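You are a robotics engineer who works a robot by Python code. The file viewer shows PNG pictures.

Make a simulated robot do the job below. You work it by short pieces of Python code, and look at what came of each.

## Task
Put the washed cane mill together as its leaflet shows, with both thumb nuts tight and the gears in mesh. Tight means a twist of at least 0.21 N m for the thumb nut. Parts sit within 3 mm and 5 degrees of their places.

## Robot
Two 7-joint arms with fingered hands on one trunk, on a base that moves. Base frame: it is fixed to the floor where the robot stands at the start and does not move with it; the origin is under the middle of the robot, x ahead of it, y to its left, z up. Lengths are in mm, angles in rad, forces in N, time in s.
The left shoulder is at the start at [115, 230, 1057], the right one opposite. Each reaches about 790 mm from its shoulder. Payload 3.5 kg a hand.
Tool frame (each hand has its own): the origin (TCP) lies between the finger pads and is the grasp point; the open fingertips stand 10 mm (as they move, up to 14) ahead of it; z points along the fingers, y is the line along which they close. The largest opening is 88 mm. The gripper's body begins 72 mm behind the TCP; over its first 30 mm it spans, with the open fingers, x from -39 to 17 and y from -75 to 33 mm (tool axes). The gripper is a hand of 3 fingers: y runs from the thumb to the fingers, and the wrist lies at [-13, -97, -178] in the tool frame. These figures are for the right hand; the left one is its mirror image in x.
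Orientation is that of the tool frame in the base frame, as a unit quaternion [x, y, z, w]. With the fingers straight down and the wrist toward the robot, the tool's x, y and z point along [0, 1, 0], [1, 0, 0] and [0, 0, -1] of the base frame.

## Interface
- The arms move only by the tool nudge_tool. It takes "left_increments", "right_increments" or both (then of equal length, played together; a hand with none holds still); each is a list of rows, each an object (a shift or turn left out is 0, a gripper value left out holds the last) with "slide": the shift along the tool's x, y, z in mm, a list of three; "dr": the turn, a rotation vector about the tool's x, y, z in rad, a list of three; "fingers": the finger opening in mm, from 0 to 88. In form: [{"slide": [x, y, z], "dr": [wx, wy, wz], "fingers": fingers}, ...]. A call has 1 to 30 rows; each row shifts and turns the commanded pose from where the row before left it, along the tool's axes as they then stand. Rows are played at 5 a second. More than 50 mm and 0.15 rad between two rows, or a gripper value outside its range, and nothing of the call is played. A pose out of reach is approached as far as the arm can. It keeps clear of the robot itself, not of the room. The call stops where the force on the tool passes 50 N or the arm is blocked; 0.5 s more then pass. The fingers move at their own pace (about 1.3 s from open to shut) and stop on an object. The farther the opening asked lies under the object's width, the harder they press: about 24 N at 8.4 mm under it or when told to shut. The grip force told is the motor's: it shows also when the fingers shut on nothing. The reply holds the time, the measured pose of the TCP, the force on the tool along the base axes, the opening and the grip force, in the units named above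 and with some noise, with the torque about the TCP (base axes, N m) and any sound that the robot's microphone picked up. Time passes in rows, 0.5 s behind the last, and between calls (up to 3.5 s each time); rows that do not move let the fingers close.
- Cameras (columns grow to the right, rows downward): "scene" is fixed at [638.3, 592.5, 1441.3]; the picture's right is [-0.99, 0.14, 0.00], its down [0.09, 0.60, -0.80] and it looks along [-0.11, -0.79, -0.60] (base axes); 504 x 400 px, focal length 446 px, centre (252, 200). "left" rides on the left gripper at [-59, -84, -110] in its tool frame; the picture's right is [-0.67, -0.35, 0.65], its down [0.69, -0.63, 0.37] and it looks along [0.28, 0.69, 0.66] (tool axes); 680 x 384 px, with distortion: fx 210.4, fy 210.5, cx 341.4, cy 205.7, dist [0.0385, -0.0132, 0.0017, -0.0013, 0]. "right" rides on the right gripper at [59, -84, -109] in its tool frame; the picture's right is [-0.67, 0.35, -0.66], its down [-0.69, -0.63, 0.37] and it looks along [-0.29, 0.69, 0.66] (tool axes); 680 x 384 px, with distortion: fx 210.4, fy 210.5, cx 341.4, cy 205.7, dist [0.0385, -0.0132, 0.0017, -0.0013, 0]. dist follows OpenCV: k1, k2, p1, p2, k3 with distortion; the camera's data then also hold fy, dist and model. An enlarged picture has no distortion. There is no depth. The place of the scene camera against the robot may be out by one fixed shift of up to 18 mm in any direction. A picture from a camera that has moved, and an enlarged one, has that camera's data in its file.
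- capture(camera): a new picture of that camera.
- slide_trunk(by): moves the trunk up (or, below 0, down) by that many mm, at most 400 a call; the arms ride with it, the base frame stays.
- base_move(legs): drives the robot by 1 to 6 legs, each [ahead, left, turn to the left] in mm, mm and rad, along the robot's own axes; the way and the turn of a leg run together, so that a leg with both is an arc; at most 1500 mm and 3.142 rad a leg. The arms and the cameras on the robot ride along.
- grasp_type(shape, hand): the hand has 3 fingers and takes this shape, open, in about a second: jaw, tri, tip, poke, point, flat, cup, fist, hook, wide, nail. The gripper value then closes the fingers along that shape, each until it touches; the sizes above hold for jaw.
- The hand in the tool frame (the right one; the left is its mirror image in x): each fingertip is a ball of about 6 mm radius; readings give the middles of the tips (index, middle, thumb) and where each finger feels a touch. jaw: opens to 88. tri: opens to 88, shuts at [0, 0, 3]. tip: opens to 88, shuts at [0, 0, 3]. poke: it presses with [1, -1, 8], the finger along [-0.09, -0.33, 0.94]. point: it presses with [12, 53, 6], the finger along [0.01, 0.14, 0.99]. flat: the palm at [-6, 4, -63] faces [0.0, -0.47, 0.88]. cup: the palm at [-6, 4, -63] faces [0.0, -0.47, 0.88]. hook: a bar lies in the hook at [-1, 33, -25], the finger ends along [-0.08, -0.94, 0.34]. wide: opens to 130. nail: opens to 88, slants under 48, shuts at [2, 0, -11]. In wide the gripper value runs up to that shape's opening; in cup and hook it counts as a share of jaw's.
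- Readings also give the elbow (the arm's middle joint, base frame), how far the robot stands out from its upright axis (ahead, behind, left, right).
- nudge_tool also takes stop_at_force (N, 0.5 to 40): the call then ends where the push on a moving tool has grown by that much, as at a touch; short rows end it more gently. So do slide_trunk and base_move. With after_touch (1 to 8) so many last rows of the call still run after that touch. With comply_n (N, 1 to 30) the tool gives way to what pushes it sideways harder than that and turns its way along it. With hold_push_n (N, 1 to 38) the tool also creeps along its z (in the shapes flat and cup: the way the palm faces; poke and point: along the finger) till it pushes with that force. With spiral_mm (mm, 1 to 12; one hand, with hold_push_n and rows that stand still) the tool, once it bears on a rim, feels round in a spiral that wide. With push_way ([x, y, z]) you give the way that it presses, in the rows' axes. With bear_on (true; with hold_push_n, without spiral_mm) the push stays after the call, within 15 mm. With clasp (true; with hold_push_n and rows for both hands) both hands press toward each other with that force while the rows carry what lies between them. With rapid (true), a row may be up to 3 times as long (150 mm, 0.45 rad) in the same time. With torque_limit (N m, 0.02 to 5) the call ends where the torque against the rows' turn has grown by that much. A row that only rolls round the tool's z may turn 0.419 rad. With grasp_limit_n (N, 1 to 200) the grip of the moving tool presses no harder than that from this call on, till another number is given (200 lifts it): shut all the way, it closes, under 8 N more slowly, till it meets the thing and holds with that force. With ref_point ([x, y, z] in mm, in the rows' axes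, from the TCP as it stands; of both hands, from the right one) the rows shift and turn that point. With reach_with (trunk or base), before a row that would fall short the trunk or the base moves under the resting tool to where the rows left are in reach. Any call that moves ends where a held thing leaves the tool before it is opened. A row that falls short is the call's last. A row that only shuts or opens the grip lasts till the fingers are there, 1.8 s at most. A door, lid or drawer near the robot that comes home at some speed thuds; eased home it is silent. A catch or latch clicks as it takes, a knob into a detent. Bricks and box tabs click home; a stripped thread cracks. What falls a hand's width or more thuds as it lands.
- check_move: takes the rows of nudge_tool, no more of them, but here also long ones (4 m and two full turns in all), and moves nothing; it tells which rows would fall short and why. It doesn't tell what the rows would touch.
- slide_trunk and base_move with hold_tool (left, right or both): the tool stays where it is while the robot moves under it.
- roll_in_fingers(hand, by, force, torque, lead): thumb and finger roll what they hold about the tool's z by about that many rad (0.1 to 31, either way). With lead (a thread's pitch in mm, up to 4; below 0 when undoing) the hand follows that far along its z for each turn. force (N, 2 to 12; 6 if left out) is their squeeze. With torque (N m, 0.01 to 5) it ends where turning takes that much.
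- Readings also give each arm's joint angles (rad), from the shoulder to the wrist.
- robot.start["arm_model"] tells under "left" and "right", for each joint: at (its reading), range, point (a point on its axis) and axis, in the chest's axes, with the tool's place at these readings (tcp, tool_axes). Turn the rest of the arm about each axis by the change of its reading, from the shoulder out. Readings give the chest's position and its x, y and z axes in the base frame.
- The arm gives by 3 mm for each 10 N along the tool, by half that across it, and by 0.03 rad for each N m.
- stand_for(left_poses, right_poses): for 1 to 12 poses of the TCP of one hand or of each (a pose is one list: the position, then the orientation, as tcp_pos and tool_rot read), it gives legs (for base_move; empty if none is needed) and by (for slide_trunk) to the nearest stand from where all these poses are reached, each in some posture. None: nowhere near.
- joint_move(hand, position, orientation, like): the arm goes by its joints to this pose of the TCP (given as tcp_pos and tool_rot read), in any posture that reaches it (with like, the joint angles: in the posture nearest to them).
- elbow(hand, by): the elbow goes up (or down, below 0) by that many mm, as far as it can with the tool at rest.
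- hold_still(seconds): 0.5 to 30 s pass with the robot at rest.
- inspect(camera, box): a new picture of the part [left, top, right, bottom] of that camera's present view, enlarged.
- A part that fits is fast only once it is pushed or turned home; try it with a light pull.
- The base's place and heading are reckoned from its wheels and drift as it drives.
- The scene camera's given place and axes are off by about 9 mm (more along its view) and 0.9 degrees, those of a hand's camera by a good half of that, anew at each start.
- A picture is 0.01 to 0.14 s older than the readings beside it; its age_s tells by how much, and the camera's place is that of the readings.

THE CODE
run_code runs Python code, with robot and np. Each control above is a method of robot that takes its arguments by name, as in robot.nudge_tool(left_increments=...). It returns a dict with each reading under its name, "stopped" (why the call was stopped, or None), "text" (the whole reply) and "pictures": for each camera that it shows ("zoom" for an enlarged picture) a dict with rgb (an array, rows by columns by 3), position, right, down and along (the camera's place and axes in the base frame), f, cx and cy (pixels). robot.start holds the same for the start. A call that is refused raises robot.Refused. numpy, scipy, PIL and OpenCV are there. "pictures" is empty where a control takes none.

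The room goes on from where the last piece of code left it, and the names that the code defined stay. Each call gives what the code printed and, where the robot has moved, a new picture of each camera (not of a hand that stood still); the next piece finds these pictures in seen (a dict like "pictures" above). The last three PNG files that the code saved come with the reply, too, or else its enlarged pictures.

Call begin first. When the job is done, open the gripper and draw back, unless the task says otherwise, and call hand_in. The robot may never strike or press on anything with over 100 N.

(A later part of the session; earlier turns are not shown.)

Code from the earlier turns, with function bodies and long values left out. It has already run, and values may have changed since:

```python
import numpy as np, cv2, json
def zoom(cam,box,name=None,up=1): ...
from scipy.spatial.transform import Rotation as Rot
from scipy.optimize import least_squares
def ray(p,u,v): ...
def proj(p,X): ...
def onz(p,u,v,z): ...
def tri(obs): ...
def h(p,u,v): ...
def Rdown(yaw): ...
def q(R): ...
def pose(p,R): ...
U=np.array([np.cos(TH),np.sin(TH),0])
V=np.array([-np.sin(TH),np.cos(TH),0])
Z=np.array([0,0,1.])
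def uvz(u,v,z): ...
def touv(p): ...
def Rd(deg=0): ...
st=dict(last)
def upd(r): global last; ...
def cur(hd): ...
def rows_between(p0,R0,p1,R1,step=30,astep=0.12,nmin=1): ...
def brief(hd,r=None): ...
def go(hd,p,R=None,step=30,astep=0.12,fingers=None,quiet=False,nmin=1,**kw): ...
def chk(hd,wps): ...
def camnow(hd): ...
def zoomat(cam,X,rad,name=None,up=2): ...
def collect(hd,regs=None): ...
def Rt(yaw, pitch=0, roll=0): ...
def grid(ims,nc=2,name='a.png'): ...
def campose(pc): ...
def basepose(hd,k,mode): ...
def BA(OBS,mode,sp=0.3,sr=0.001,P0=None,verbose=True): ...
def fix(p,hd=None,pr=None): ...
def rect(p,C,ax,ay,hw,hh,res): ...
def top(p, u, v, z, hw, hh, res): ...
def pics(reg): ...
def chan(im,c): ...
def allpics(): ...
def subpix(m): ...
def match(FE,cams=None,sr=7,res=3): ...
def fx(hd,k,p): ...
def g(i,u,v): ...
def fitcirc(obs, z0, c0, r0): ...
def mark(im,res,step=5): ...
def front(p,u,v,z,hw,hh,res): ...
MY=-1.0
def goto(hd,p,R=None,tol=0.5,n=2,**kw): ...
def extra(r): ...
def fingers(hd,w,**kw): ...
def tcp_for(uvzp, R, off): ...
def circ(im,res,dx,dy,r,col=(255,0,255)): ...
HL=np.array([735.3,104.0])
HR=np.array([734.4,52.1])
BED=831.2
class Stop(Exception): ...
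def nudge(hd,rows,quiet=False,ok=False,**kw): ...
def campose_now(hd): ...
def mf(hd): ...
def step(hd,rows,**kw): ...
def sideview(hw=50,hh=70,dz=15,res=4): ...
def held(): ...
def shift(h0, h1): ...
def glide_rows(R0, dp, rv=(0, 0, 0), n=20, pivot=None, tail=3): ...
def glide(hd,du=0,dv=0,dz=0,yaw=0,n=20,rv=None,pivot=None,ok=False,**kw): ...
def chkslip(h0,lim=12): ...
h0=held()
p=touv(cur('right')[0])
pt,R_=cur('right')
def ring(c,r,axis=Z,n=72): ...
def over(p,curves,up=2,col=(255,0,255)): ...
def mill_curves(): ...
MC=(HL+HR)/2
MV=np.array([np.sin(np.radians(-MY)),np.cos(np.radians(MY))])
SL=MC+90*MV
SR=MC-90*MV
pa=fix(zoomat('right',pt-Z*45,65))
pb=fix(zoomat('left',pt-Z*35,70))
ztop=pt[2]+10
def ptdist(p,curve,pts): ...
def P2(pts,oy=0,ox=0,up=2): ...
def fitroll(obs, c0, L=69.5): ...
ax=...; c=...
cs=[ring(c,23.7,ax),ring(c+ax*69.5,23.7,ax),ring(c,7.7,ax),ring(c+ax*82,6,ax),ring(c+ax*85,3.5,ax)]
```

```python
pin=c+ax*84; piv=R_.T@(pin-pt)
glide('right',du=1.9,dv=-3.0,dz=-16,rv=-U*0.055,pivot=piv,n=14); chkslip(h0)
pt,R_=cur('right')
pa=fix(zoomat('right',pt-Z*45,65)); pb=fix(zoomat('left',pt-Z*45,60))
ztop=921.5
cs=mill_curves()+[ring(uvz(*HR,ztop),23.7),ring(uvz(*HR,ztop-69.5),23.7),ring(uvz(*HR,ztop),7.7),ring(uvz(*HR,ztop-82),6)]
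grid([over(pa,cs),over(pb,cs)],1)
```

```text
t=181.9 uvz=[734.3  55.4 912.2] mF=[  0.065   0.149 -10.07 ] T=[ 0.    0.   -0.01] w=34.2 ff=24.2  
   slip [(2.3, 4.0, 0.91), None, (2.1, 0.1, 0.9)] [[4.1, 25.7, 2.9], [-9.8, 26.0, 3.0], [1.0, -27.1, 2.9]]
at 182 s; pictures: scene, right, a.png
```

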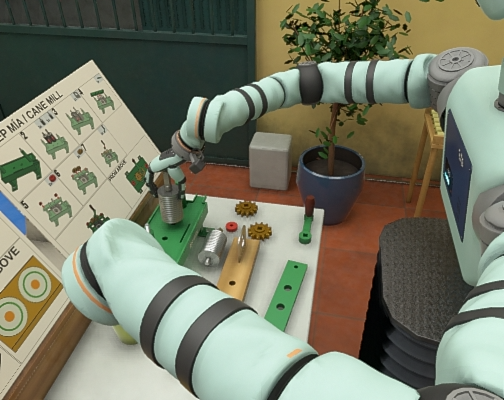

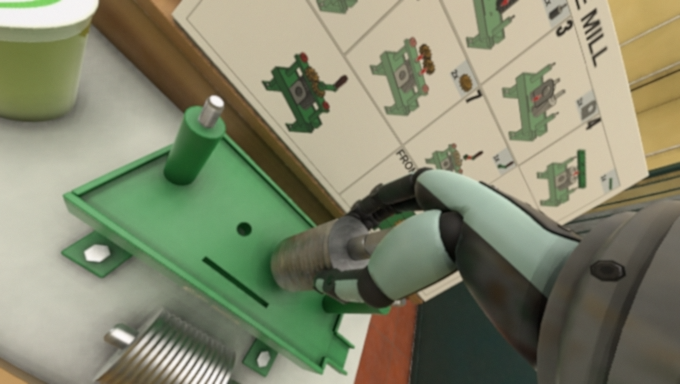

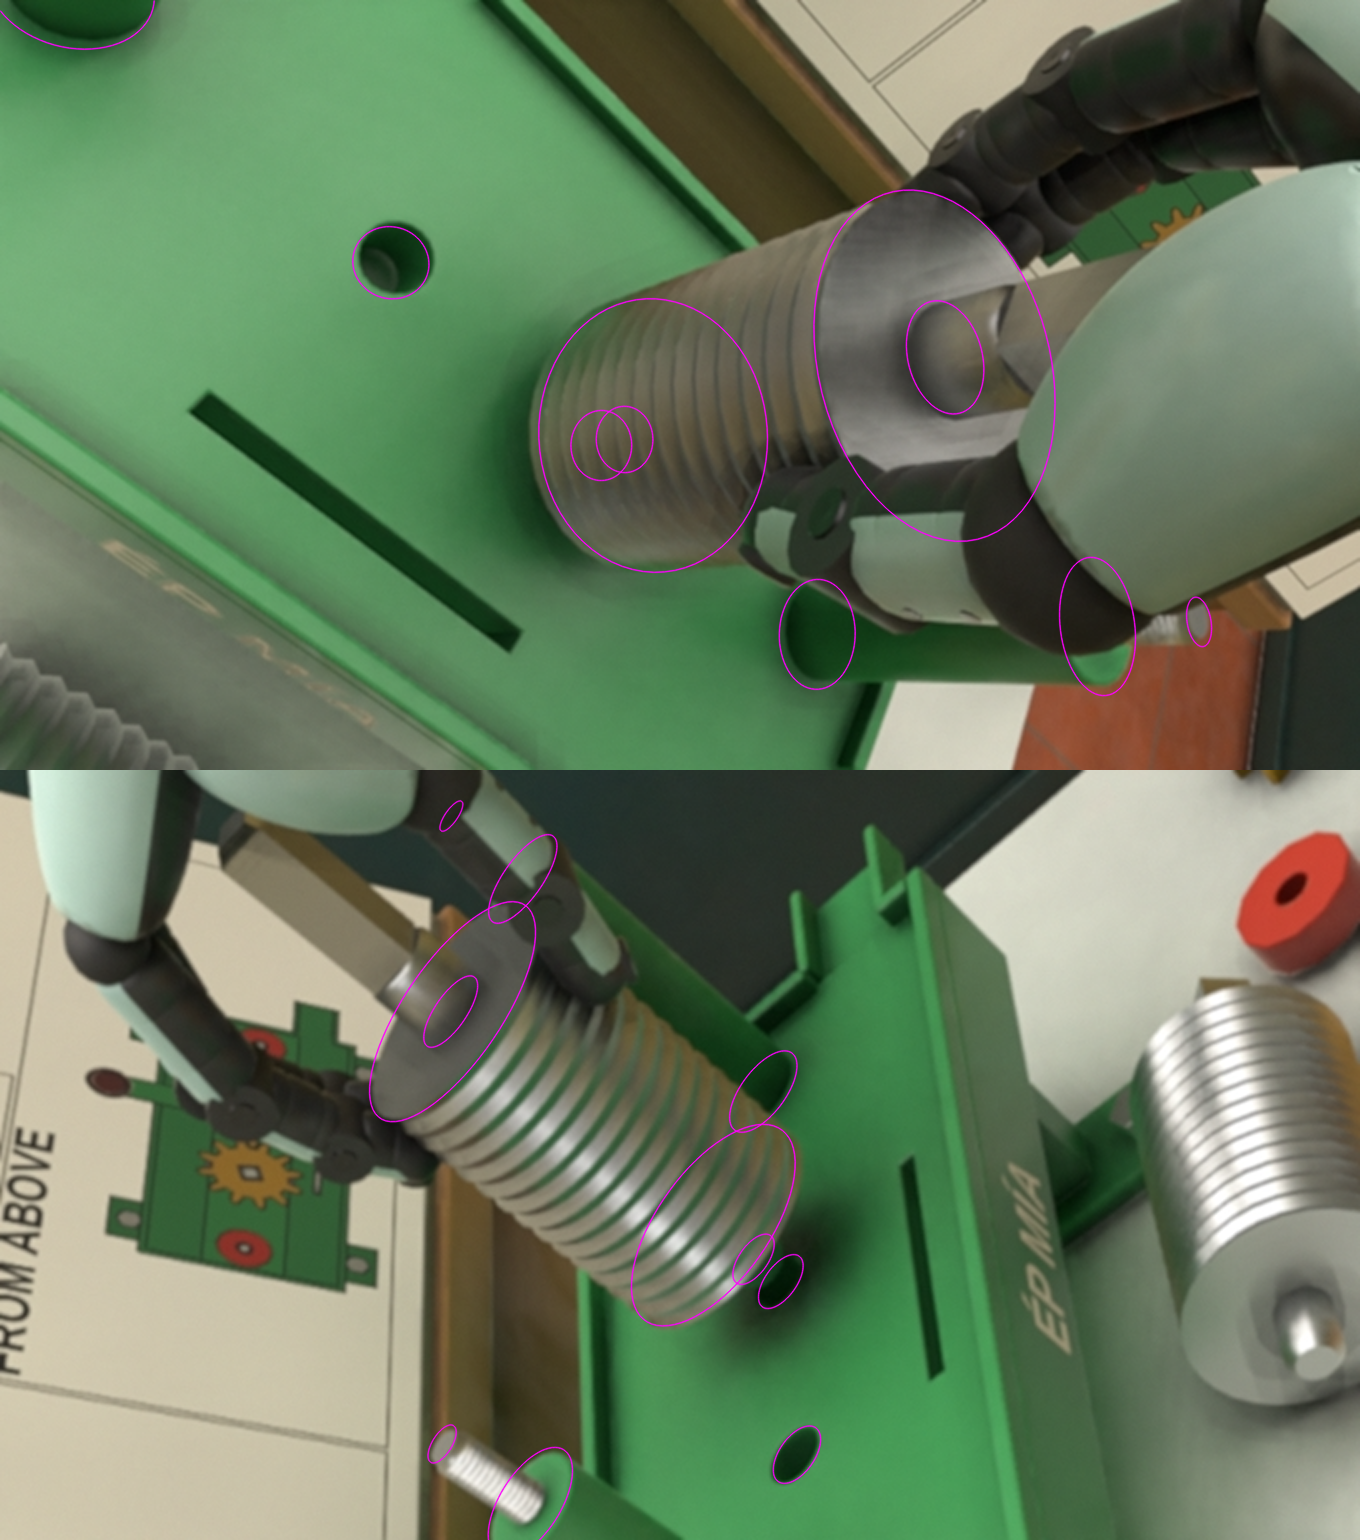

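```python
glide('right',du=0.6,dv=-0.8,dz=-4,n=4)
for i in range(9):
    glide('right',dz=-2.5,n=3)
    if mf('right')[2]>-3: break
pt,R_=cur('right')
pa=fix(zoomat('right',pt-Z*35,65)); pb=fix(zoomat('left',pt-Z*35,60))
ztop=901.4
cs=mill_curves()+[ring(uvz(*HR,ztop),23.7),ring(uvz(*HR,ztop-69.5),23.7),ring(uvz(*HR,ztop),7.7)]
grid([over(pa,cs),over(pb,cs)],1)
```

```text
t=183.4 uvz=[735.5  53.7 908.6] mF=[ -0.124   0.085 -10.11 ] T=[ 0.02 -0.02  0.  ] w=34.2 ff=23.9  
t=184.7 uvz=[735.5  54.  904.8] mF=[ -0.212  -0.03  -10.31 ] T=[ 0.01 -0.02 -0.04] w=34.2 ff=23.7  
t=186.0 uvz=[735.1  53.7 902.6] mF=[  0.836  -0.254 -10.08 ] T=[-0.03 -0.05 -0.01] w=34.2 ff=23.7  
t=187.3 uvz=[735.7  54.  901.6] mF=[ 0.451 -0.238 -9.7  ] T=[ 0.04 -0.07 -0.03] w=34.2 ff=24.3  
t=188.6 uvz=[734.2  53.7 898.4] mF=[ 0.654 -0.401 -9.8  ] T=[-0.03 -0.07 -0.04] w=33.9 ff=23.9  
t=189.9 uvz=[735.2  52.1 896.2] mF=[ 1.     0.446 -9.51 ] T=[ 0.01 -0.05  0.03] w=33.9 ff=23.8  
t=191.2 uvz=[735.7  51.7 893.8] mF=[ 0.677  0.4   -9.9  ] T=[ 0.04 -0.06  0.05] w=33.9 ff=24.1  
t=192.5 uvz=[734.6  53.5 892.8] mF=[ 0.88   0.426 -7.83 ] T=[ 0.05 -0.05  0.01] w=33.9 ff=23.4  
t=193.8 uvz=[735.7  53.5 891.7] mF=[ 1.254  2.18  -2.59 ] T=[-0.01 -0.03  0.03] w=33.9 ff=24.4
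at 194 s; pictures: scene, right, a.png
```

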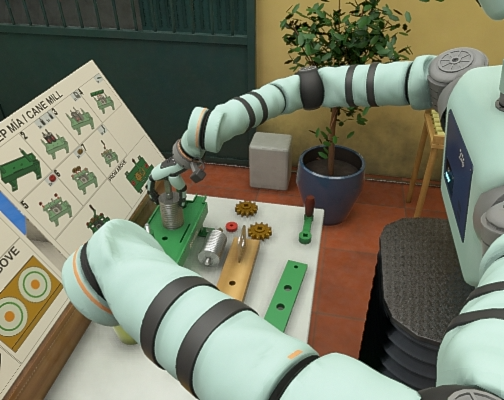

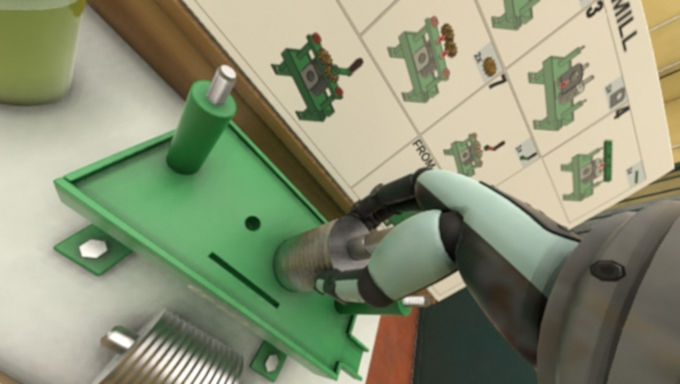

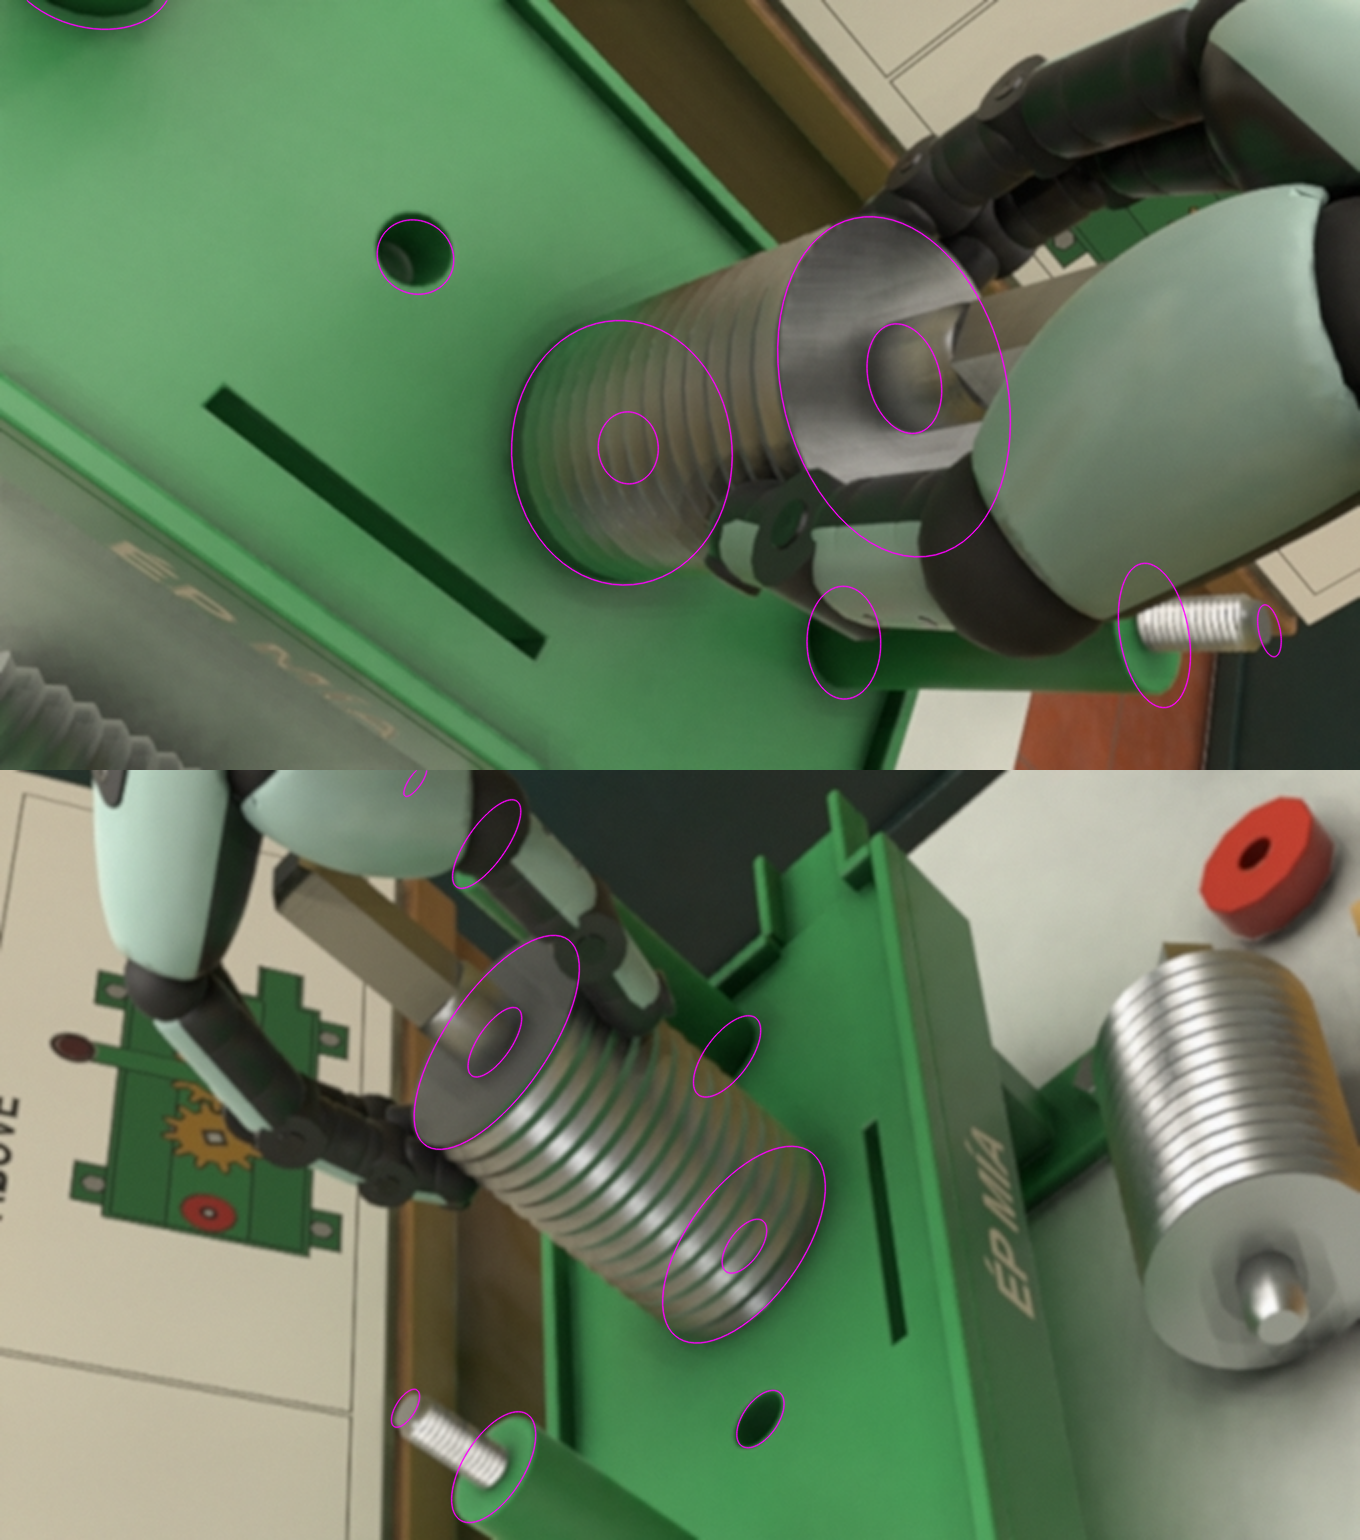

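```python
glide('right',dz=-0.8,dv=0.5,n=2)
step('right',[{'fingers':44},{},{}])
step('right',[{'fingers':68},{},{}])
glide('right',dz=85,n=12)
go('right',uvz(690,40,990),Rt(MY))
upd(robot.hold_still(seconds=0.5))
pa=fix(zoomat('right',uvz(*HR,900),70)); pb=fix(zoomat('left',uvz(*HR,900),70))
def sq(c,half,yaw,z=None):
    a=np.radians(yaw); e1=U*np.cos(a)+V*np.sin(a); e2=-U*np.sin(a)+V*np.cos(a)
    return np.array([c+half*(i*e1+j*e2) for i,j in((1,1),(1,-1),(-1,-1),(-1,1),(1,1))])
cs=mill_curves()+[ring(uvz(*HR,901.4),23.7),sq(uvz(*HR,952),4,MY)]
grid([over(pa,cs),over(pb,cs)],1)
grid([mark(top(p_,*HR,952,12,12,12),12) for p_ in(pa,pb)],2,'b.png')
```

```text
t=194.9 uvz=[735.8  53.8 891.4] mF=[ 1.813  2.867 -0.64 ] T=[-0.01 -0.01  0.02] w=34.0 ff=24.2  
t=197.4 uvz=[734.8  54.1 892.8] mF=[ 0.222  0.34  -1.85 ] T=[ 0.03 -0.03  0.01] w=42.0 ff=3.7  
t=199.6 uvz=[734.9  54.1 893.1] mF=[ 0.092  0.38  -0.11 ] T=[-0.01 -0.01 -0.03] w=68.5 ff=0.0  
t=202.6 uvz=[735.2  53.8 972.9] mF=[ 0.083 -0.088 -0.37 ] T=[-0.02  0.02  0.02] w=68.5 ff=0.0  
t=203.5 right uvz=[689.4  38.7 988.2] yaw=-0.7 tilt=[0.4 0.3] F=[-0.7  0.6 -0.5] T=[-0.03 -0.    0.  ] w=68.5 ff=0.1 stop=None
at 204 s; pictures: scene, right, a.png, b.png
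```

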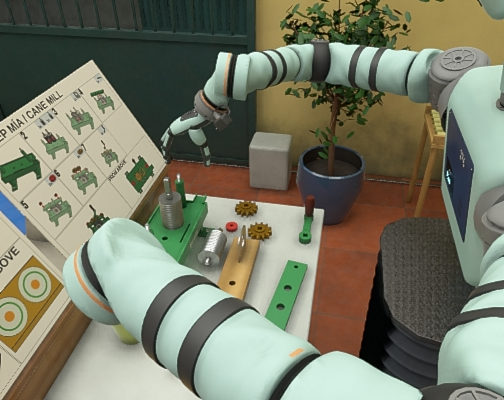

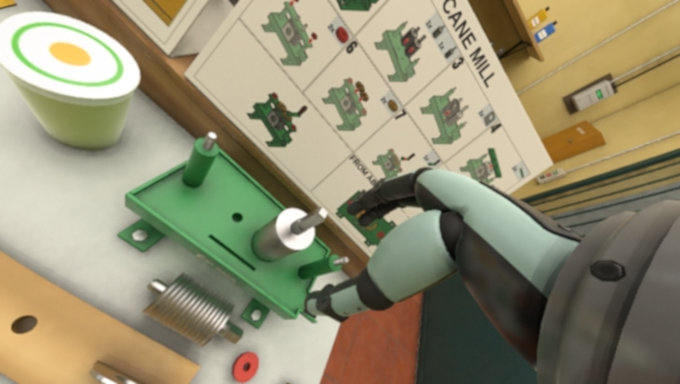

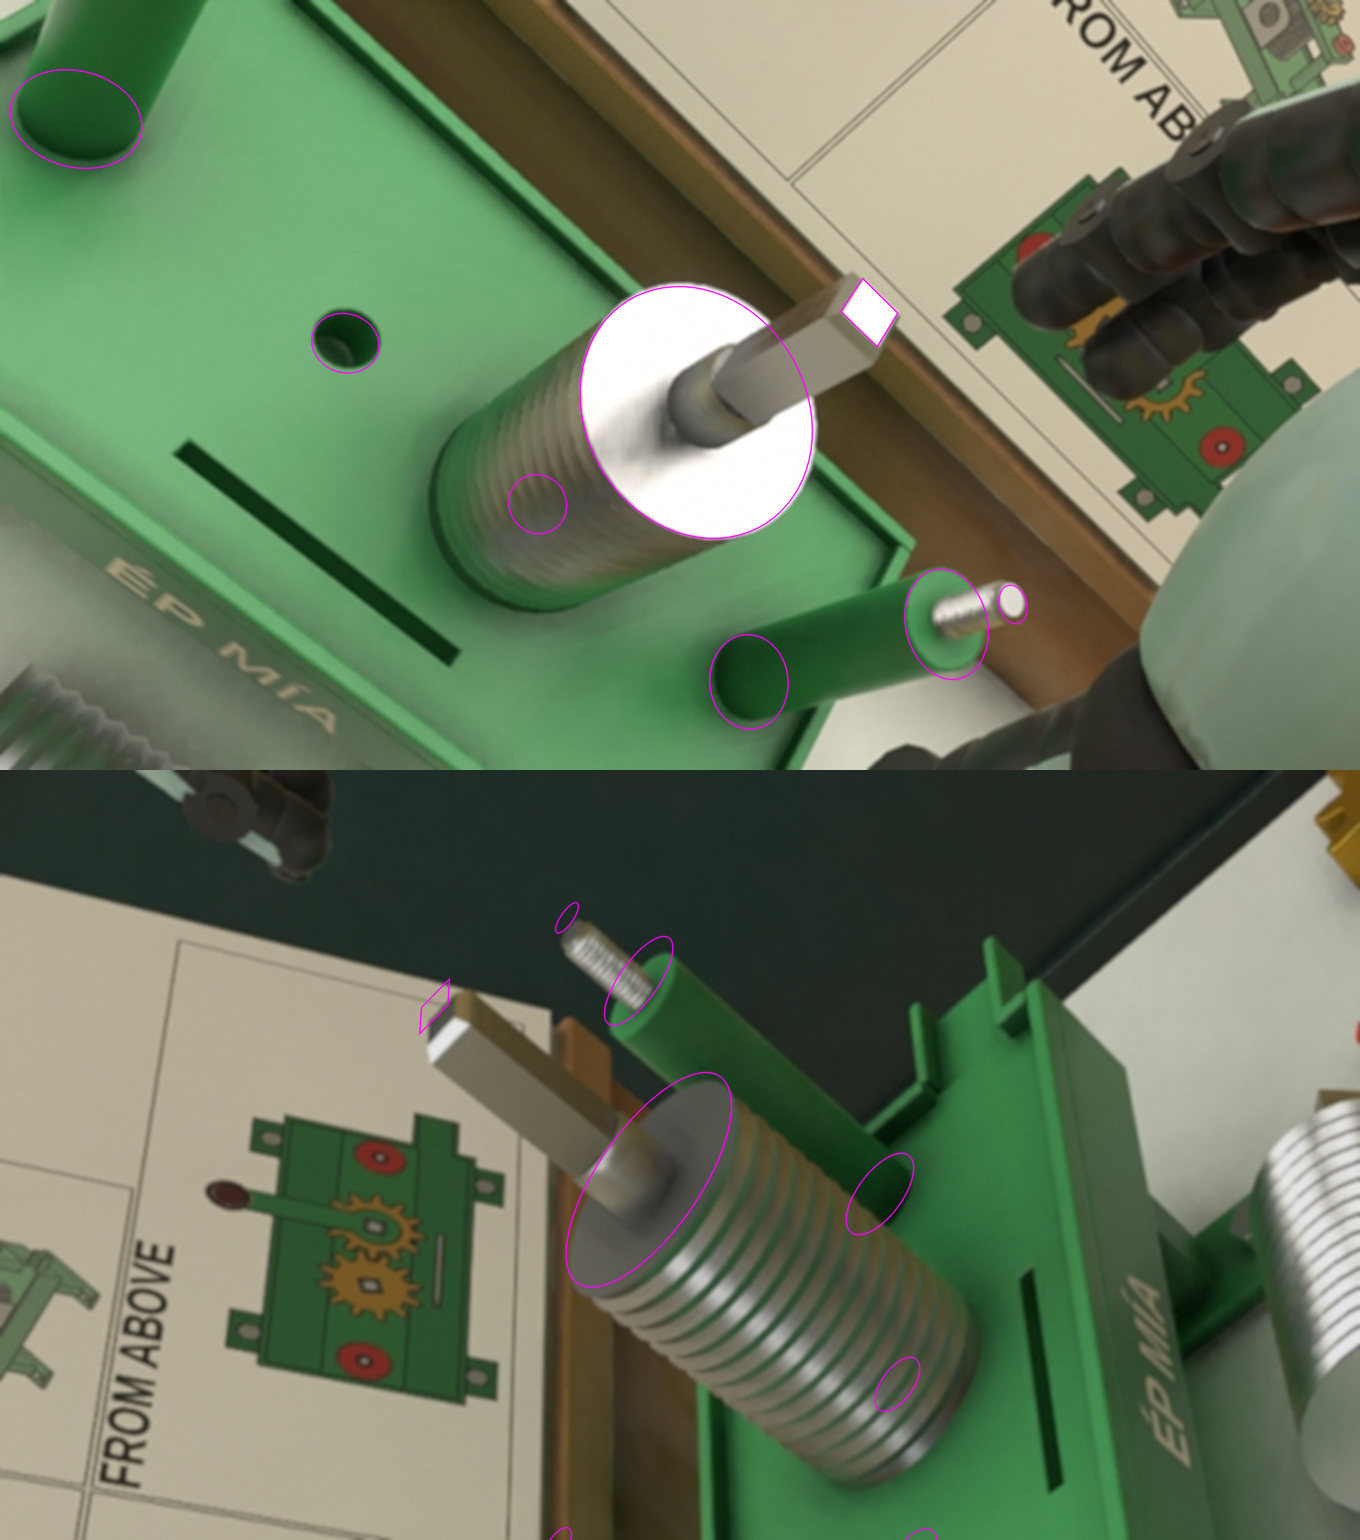

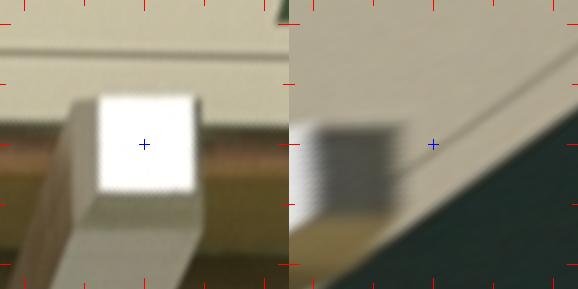

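```python
go('left',uvz(560,520,1060),Rt(-50))
go('right',uvz(660,120,1000),Rt(MY))
upd(robot.hold_still(seconds=0.5))
pa=fix(zoomat('right',uvz(660,260,790),130)); pb=fix(zoomat('right',uvz(641,67,786),70))
grid([mark(top(pa,660,260,762.5,130,110,2.5),2.5,10),mark(top(pa,735,297,875,70,70,3),3,10),mark(top(pa,580,240,782.5,70,70,3),3,10),mark(top(pb,641.5,67,786.5,70,45,4),4)],2)
print(st['right_joint angles'],st['left_joint angles'],st['left_elbow'],st['right_elbow'])
def Ry(yaw,tilt): # turn about the tool's own y; tilt>0: wrist toward tool +x
    return Rt(yaw)@Rot.from_rotvec([0,-np.radians(tilt),0]).as_matrix()
print(touv(-Ry(0,40)[:,2]))
chk('right',[(uvz(641,67,900),Rt(89)),(uvz(641,67,803),Rt(89)),(uvz(648,245,815),Rt(80)),(uvz(648,245,803),Rt(80))])
chk('right',[(uvz(648,245,900),Ry(-10,-50)),(uvz(648,245,787),Ry(-10,-50)),(uvz(620,245,850),Ry(-10,-20)),(uvz(600,240,860),Ry(-10,10)),(uvz(578,237,860),Ry(-10,40)),(uvz(578,237,818),Ry(-10,40))])
```

```text
t=205.3 left uvz=[ 559.5  520.5 1059.3] yaw=-50.0 tilt=[-0.3 -0.2] F=[ 0.9 -0.2 -0.2] T=[-0.04 -0.    0.06] w=87.8 ff=0.1 stop=None
t=206.4 right uvz=[ 661.9  119.1 1001. ] yaw=-1.3 tilt=[0.2 0.1] F=[-0.1 -0.4  0.1] T=[0.02 0.01 0.02] w=68.5 ff=0.1 stop=None
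[1.576, 0.677, -1.079, 1.73, 1.55, -1.934, 1.958] [1.484, 1.878, -1.23, 1.854, 2.581, -1.203, -0.307] [429.1, 561.2, 1229.5] [396.0, -303.4, 1135.9]
[0.    0.643 0.766]
every row is in reach
right fingertips at the last pose, as now bent (base frame): [[705.0, 63.0, 801.0], [718.0, 56.0, 801.0], [671.0, -10.0, 801.0]]
right hand would fall short: row 6 (row 6: the arm would meet the robot's body; short by 19.0 mm and 0.0 rad; the last pose is in reach with the trunk moved by -50.0 mm; with reach_with the robot looks for a place from which the rows are in reach)
right fingertips at the last pose, as now bent (base frame): [[657.0, 23.0, 814.0], [652.0, 12.0, 823.0], [585.0, 58.0, 817.0]]
at 207 s; pictures: scene, right, left, a.png
```

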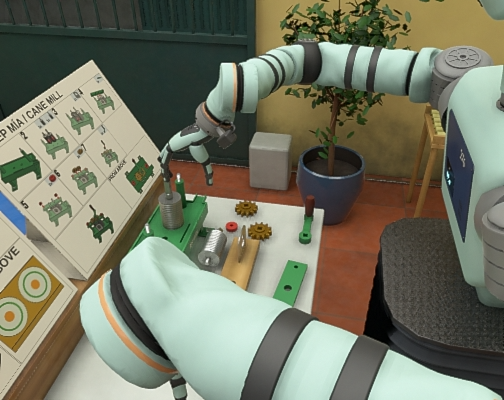

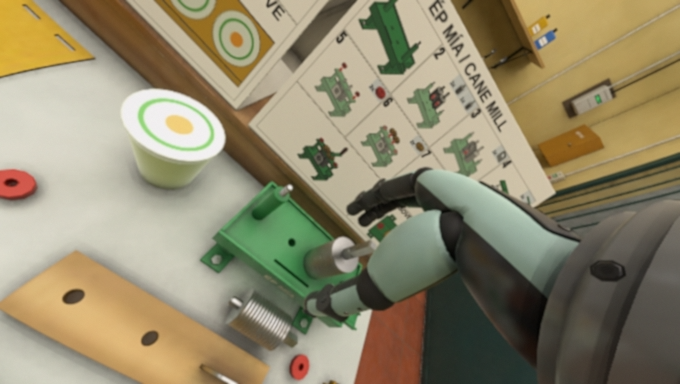

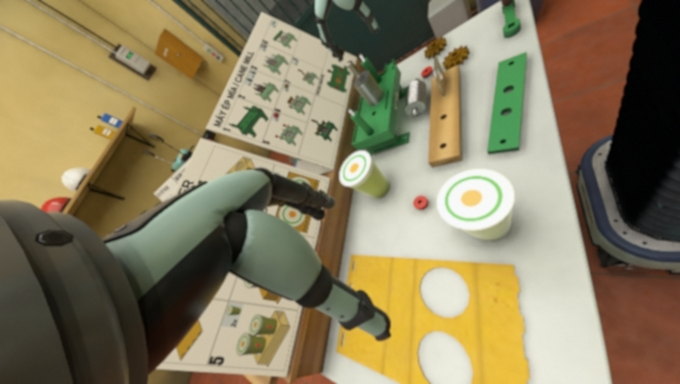

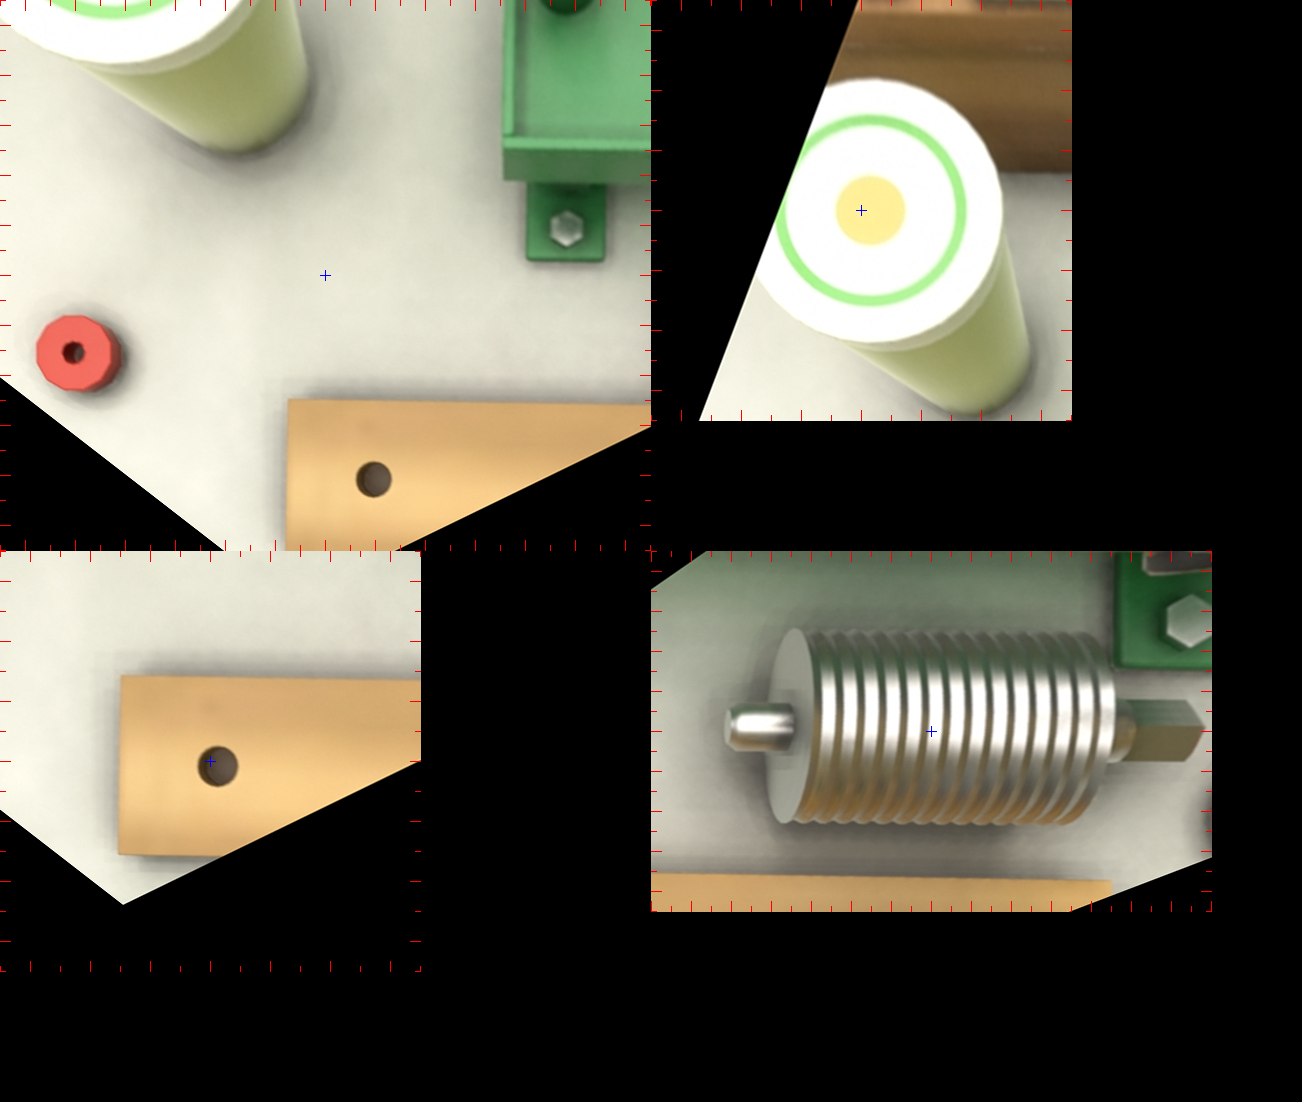

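```python
for yw in(-10,0,10):
  for tgt in((577,160),):
    print(yw,tgt)
    chk('right',[(uvz(648,240,900),Ry(-8,-50)),(uvz(648,240,787),Ry(-8,-50)),(uvz(645,240,830),Ry(-8,-20)),(uvz(630,220,845),Ry(yw,10)),(uvz(620,200,845),Ry(yw,40)),(uvz(*tgt,845),Ry(yw,40)),(uvz(*tgt,818),Ry(yw,40))])
print(st['trunk travel left (down, up)'])
```

```text
-10 (577, 160)
every row is in reach
right fingertips at the last pose, as now bent (base frame): [[631.0, -50.0, 814.0], [626.0, -60.0, 824.0], [559.0, -15.0, 818.0]]
0 (577, 160)
every row is in reach
right fingertips at the last pose, as now bent (base frame): [[634.0, -43.0, 814.0], [630.0, -54.0, 824.0], [557.0, -21.0, 817.0]]
10 (577, 160)
every row is in reach
right fingertips at the last pose, as now bent (base frame): [[635.0, -37.0, 814.0], [633.0, -48.0, 824.0], [556.0, -28.0, 818.0]]
[-209.0, 246.0]
at 207 s; pictures: scene
```

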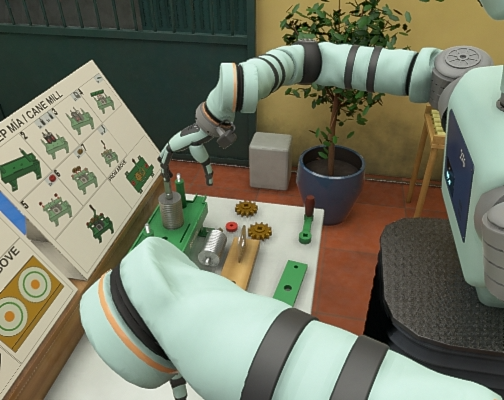

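```python
fingers('right',88)
Rg=Rt(89.5)
go('right',uvz(641.5,68,990),Rg)
go('right',uvz(641.5,68.2,850),Rg)
upd(robot.hold_still(seconds=0.5)); brief('right'); print(touv(campose_now('right')[0]))
p=touv(cur('right')[0])
glide('right',du=641.5-p[0],dv=68.2-p[1],dz=812-p[2],n=12,stop_at_force=5)
pt,R_=cur('right')
pa=fix(zoomat('right',pt-Z*15,60)); pb=fix(zoomat('left',pt-Z*15,70))
rc=uvz(642.5,68.2,786.5); rax=V
cs=[ring(rc+34*rax,23.7,rax),ring(rc-34*rax,23.7,rax)]
def tipcurves(hd,r=6):
    pt,R_=cur(hd); return [ring(pt+R_@np.array(t),r,Z) for t in st[hd+'_fingertips']]
grid([over(pa,cs+tipcurves('right')),over(pb,cs+tipcurves('right'))],1)
print([touv(pt+R_@np.array(t)) for t in st['right_fingertips']])
```

```text
t=207.6 right uvz=[ 662.2  119.  1000.9] yaw=-1.3 tilt=[0.2 0.1] F=[ 0.4  0.4 -0.1] T=[0.01 0.03 0.  ] w=86.2 ff=0.1 stop=None
   > left_mean force: [-0.1, -0.27, -0.14]
   > right_mean force: [-0.29, 0.1, 0.2]
   tips [[5.1, 49.2, 1.8], [-10.9, 50.0, 3.1], [0.2, -49.9, 0.0]]
t=210.8 right uvz=[640.3  68.6 990.9] yaw=89.6 tilt=[-0.2 -0. ] F=[-0.2 -0.7 -1. ] T=[ 0.01 -0.01  0.05] w=86.2 ff=0.2 stop=None
t=212.2 right uvz=[641.5  70.3 851.2] yaw=89.5 tilt=[-0.3 -0.2] F=[-0.3 -0.2  0.6] T=[-0.01 -0.    0.01] w=86.2 ff=0.0 stop=None
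t=212.7 right uvz=[640.8  70.2 851.7] yaw=89.5 tilt=[-0.2 -0.1] F=[-0.4  0.1  0.4] T=[0. 0. 0.] w=86.2 ff=0.1 stop=None
[640.054  70.796 849.293]
t=215.9 uvz=[639.7  66.7 812. ] mF=[-0.091 -0.137 -0.17 ] T=[0.01 0.01 0.  ] w=86.2 ff=0.1  
[array([635.066, 115.98 , 810.088]), array([651.068, 116.624, 808.729]), array([639.028,  16.843, 812.133])]
at 216 s; pictures: scene, right, a.png
```

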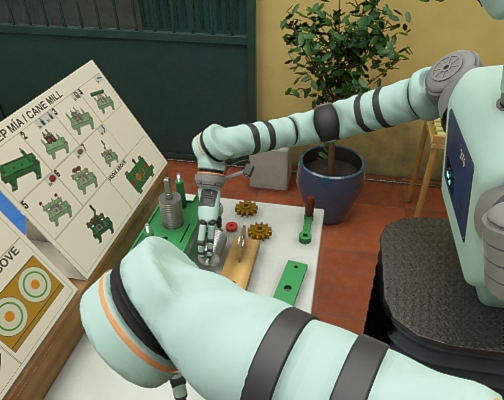

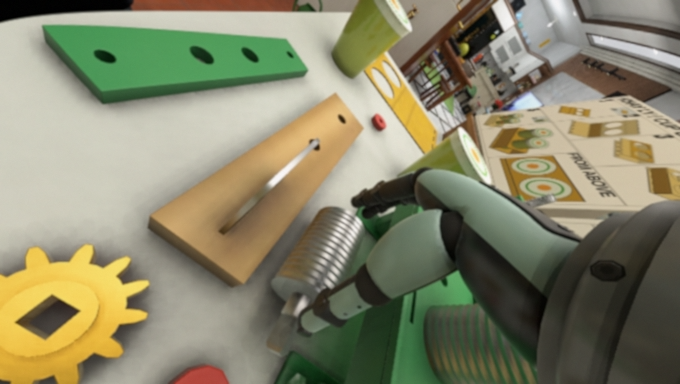

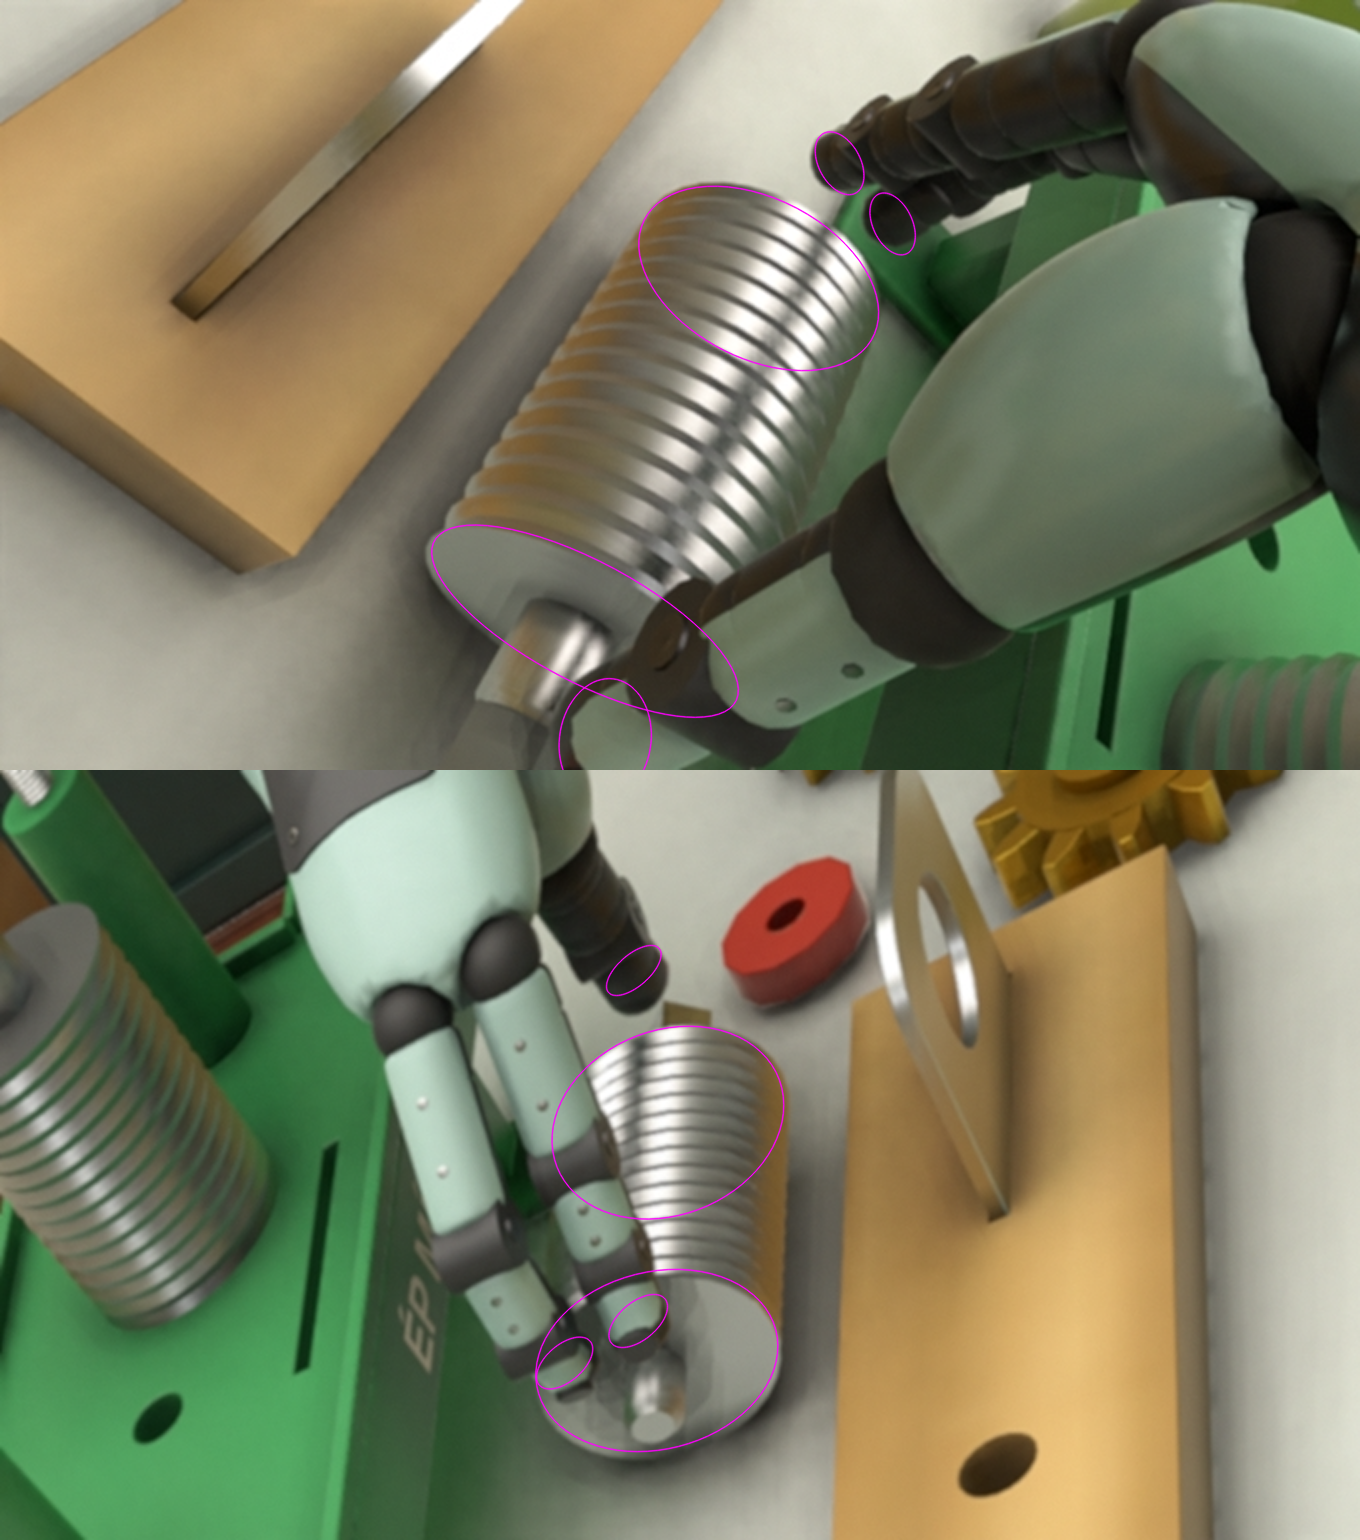

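```python
glide('right',du=0.8,dv=1.5,dz=-7.5,n=4,stop_at_force=4)
step('right',[{'fingers':74},{},{}])
r=step('right',[{'fingers':0},{},{},{}]); print(r.get('right_touch'),r['right_fingertips'])
for i in range(5):
    r=glide('right',dz=3,n=3)
print(r.get('right_touch'),r['right_fingertips'])
pt,R_=cur('right')
pa=fix(zoomat('right',pt-Z*15,60)); pb=fix(zoomat('left',pt-Z*15,70))
grid([pa['rgb'],pb['rgb']],2)
```

```text
t=217.5 uvz=[641.7  68.5 803.8] mF=[0.113 0.134 0.08 ] T=[-0.01 -0.03 -0.01] w=86.2 ff=0.1  
t=218.8 uvz=[641.7  68.5 803.8] mF=[-0.31  -0.423 -0.02 ] T=[ 0.02 -0.03  0.01] w=72.8 ff=0.1  
t=220.4 uvz=[641.9  68.  803.9] mF=[ 0.353 -0.757  0.12 ] T=[ 0.01  0.03 -0.04] w=65.9 ff=24.2  
[[4.5, 34.0, 4.0], [-9.6, 34.0, 2.5], [0.2, -35.7, 0.6]] [[5.6, 36.2, 4.3], [-10.4, 38.8, 2.9], [0.1, -38.8, 2.9]]
t=221.7 uvz=[642.6  68.5 803. ] mF=[-0.141 -1.294 -6.54 ] T=[0.02 0.01 0.01] w=66.0 ff=23.7  
t=223.0 uvz=[642.4  69.3 805.2] mF=[ 0.035 -0.104 -9.62 ] T=[-0.02  0.02  0.  ] w=66.0 ff=24.0  
t=224.3 uvz=[642.1  69.6 809.3] mF=[  0.178  -0.119 -10.03 ] T=[0.02 0.05 0.  ] w=66.0 ff=23.7  
t=225.6 uvz=[642.5  68.7 814.8] mF=[  0.329  -0.068 -10.21 ] T=[ 0.04 -0.01 -0.03] w=65.6 ff=23.6  
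t=226.9 uvz=[642.9  68.7 816.7] mF=[-0.111 -0.017 -9.91 ] T=[ 0.04 -0.02  0.01] w=65.2 ff=23.9  
[[4.9, 34.1, 4.4], [-9.1, 35.5, 4.3], [0.0, -35.7, 1.3]] [[5.3, 37.0, 3.9], [-9.4, 37.9, 4.0], [0.1, -38.8, 2.9]]
at 227 s; pictures: scene, right, a.png
```

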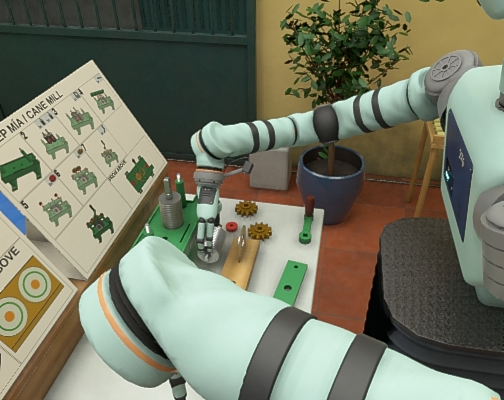

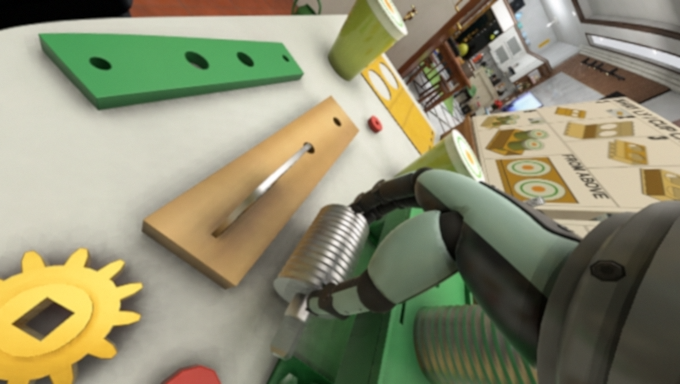

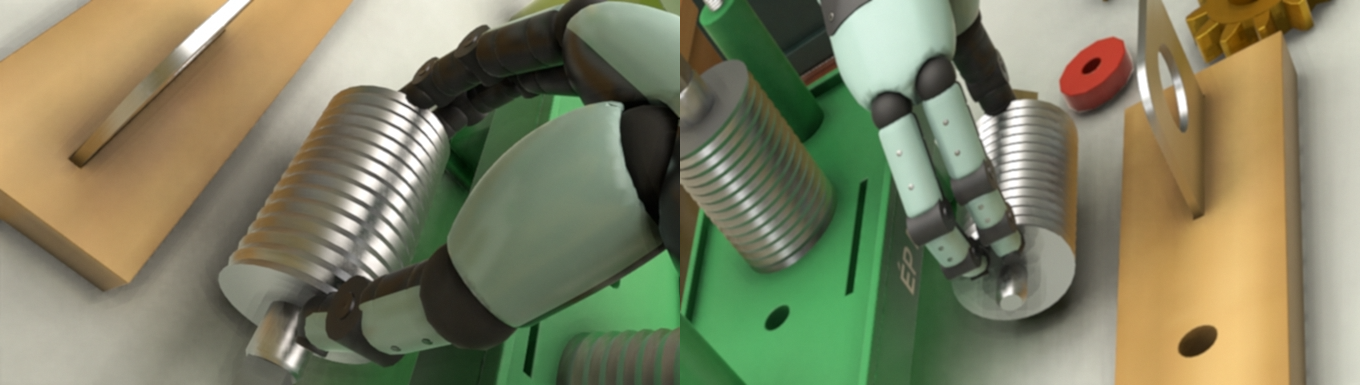

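```python
r=glide('right',dv=85,n=27); print(r.get('right_touch'))
r=glide('right',du=4,dv=90,n=27); print(r.get('right_touch'))
r=glide('right',yaw=-7,n=8); print(r.get('right_touch'))
for i in range(10):
    r=glide('right',dz=-2.5,n=3)
    if mf('right')[2]>-2: break
pt,R_=cur('right')
pa=fix(zoomat('right',pt-Z*15,60)); pb=fix(zoomat('left',pt-Z*15,90))
grid([pa['rgb'],pb['rgb']],2)
```

```text
t=233.0 uvz=[642.7 153.3 817.7] mF=[-0.049  0.205 -9.76 ] T=[0.01 0.01 0.  ] w=66.3 ff=24.4  
[[5.6, 34.3, 4.6], [-8.6, 34.3, 3.6], [0.0, -36.0, 1.4]]
t=239.1 uvz=[647.7 243.2 817. ] mF=[ 0.081  0.165 -9.74 ] T=[0.   0.02 0.  ] w=66.1 ff=24.2  
[[6.7, 34.9, 3.7], [-10.1, 35.7, 4.1], [0.0, -35.0, 1.3]]
t=241.4 uvz=[645.9 244.5 817.2] mF=[ 0.027  0.294 -9.22 ] T=[ 0.04 -0.01  0.01] w=66.1 ff=24.0  
[[6.2, 34.8, 4.0], [-10.1, 34.9, 3.9], [0.3, -35.2, 1.5]]
t=242.7 uvz=[645.6 244.2 814.7] mF=[ 0.29   0.078 -9.92 ] T=[ 0.03 -0.01  0.01] w=66.1 ff=23.8  
t=244.0 uvz=[646.6 243.4 813.6] mF=[-0.3   -0.113 -9.5  ] T=[ 0.    0.02 -0.01] w=63.5 ff=24.0  
t=245.4 uvz=[646.8 244.4 811.4] mF=[-0.219  0.084 -9.65 ] T=[0.03 0.   0.05] w=63.4 ff=23.8  
t=246.7 uvz=[646.2 244.  807.3] mF=[ 0.451  0.259 -9.65 ] T=[ 0.02  0.02 -0.03] w=63.5 ff=24.1  
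t=248.0 uvz=[646.4 242.9 806.1] mF=[-0.387  0.238 -9.98 ] T=[0.01 0.06 0.  ] w=63.5 ff=24.4  
t=249.3 uvz=[646.4 243.3 803.6] mF=[ 0.002 -0.348 -7.07 ] T=[ 0.04 -0.02 -0.02] w=64.5 ff=23.7  
t=250.8 uvz=[646.3 243.4 803.1] mF=[-0.081  0.363 -1.1  ] T=[ 0.06 -0.03  0.07] w=64.4 ff=24.3
at 251 s; pictures: scene, right, a.png
```

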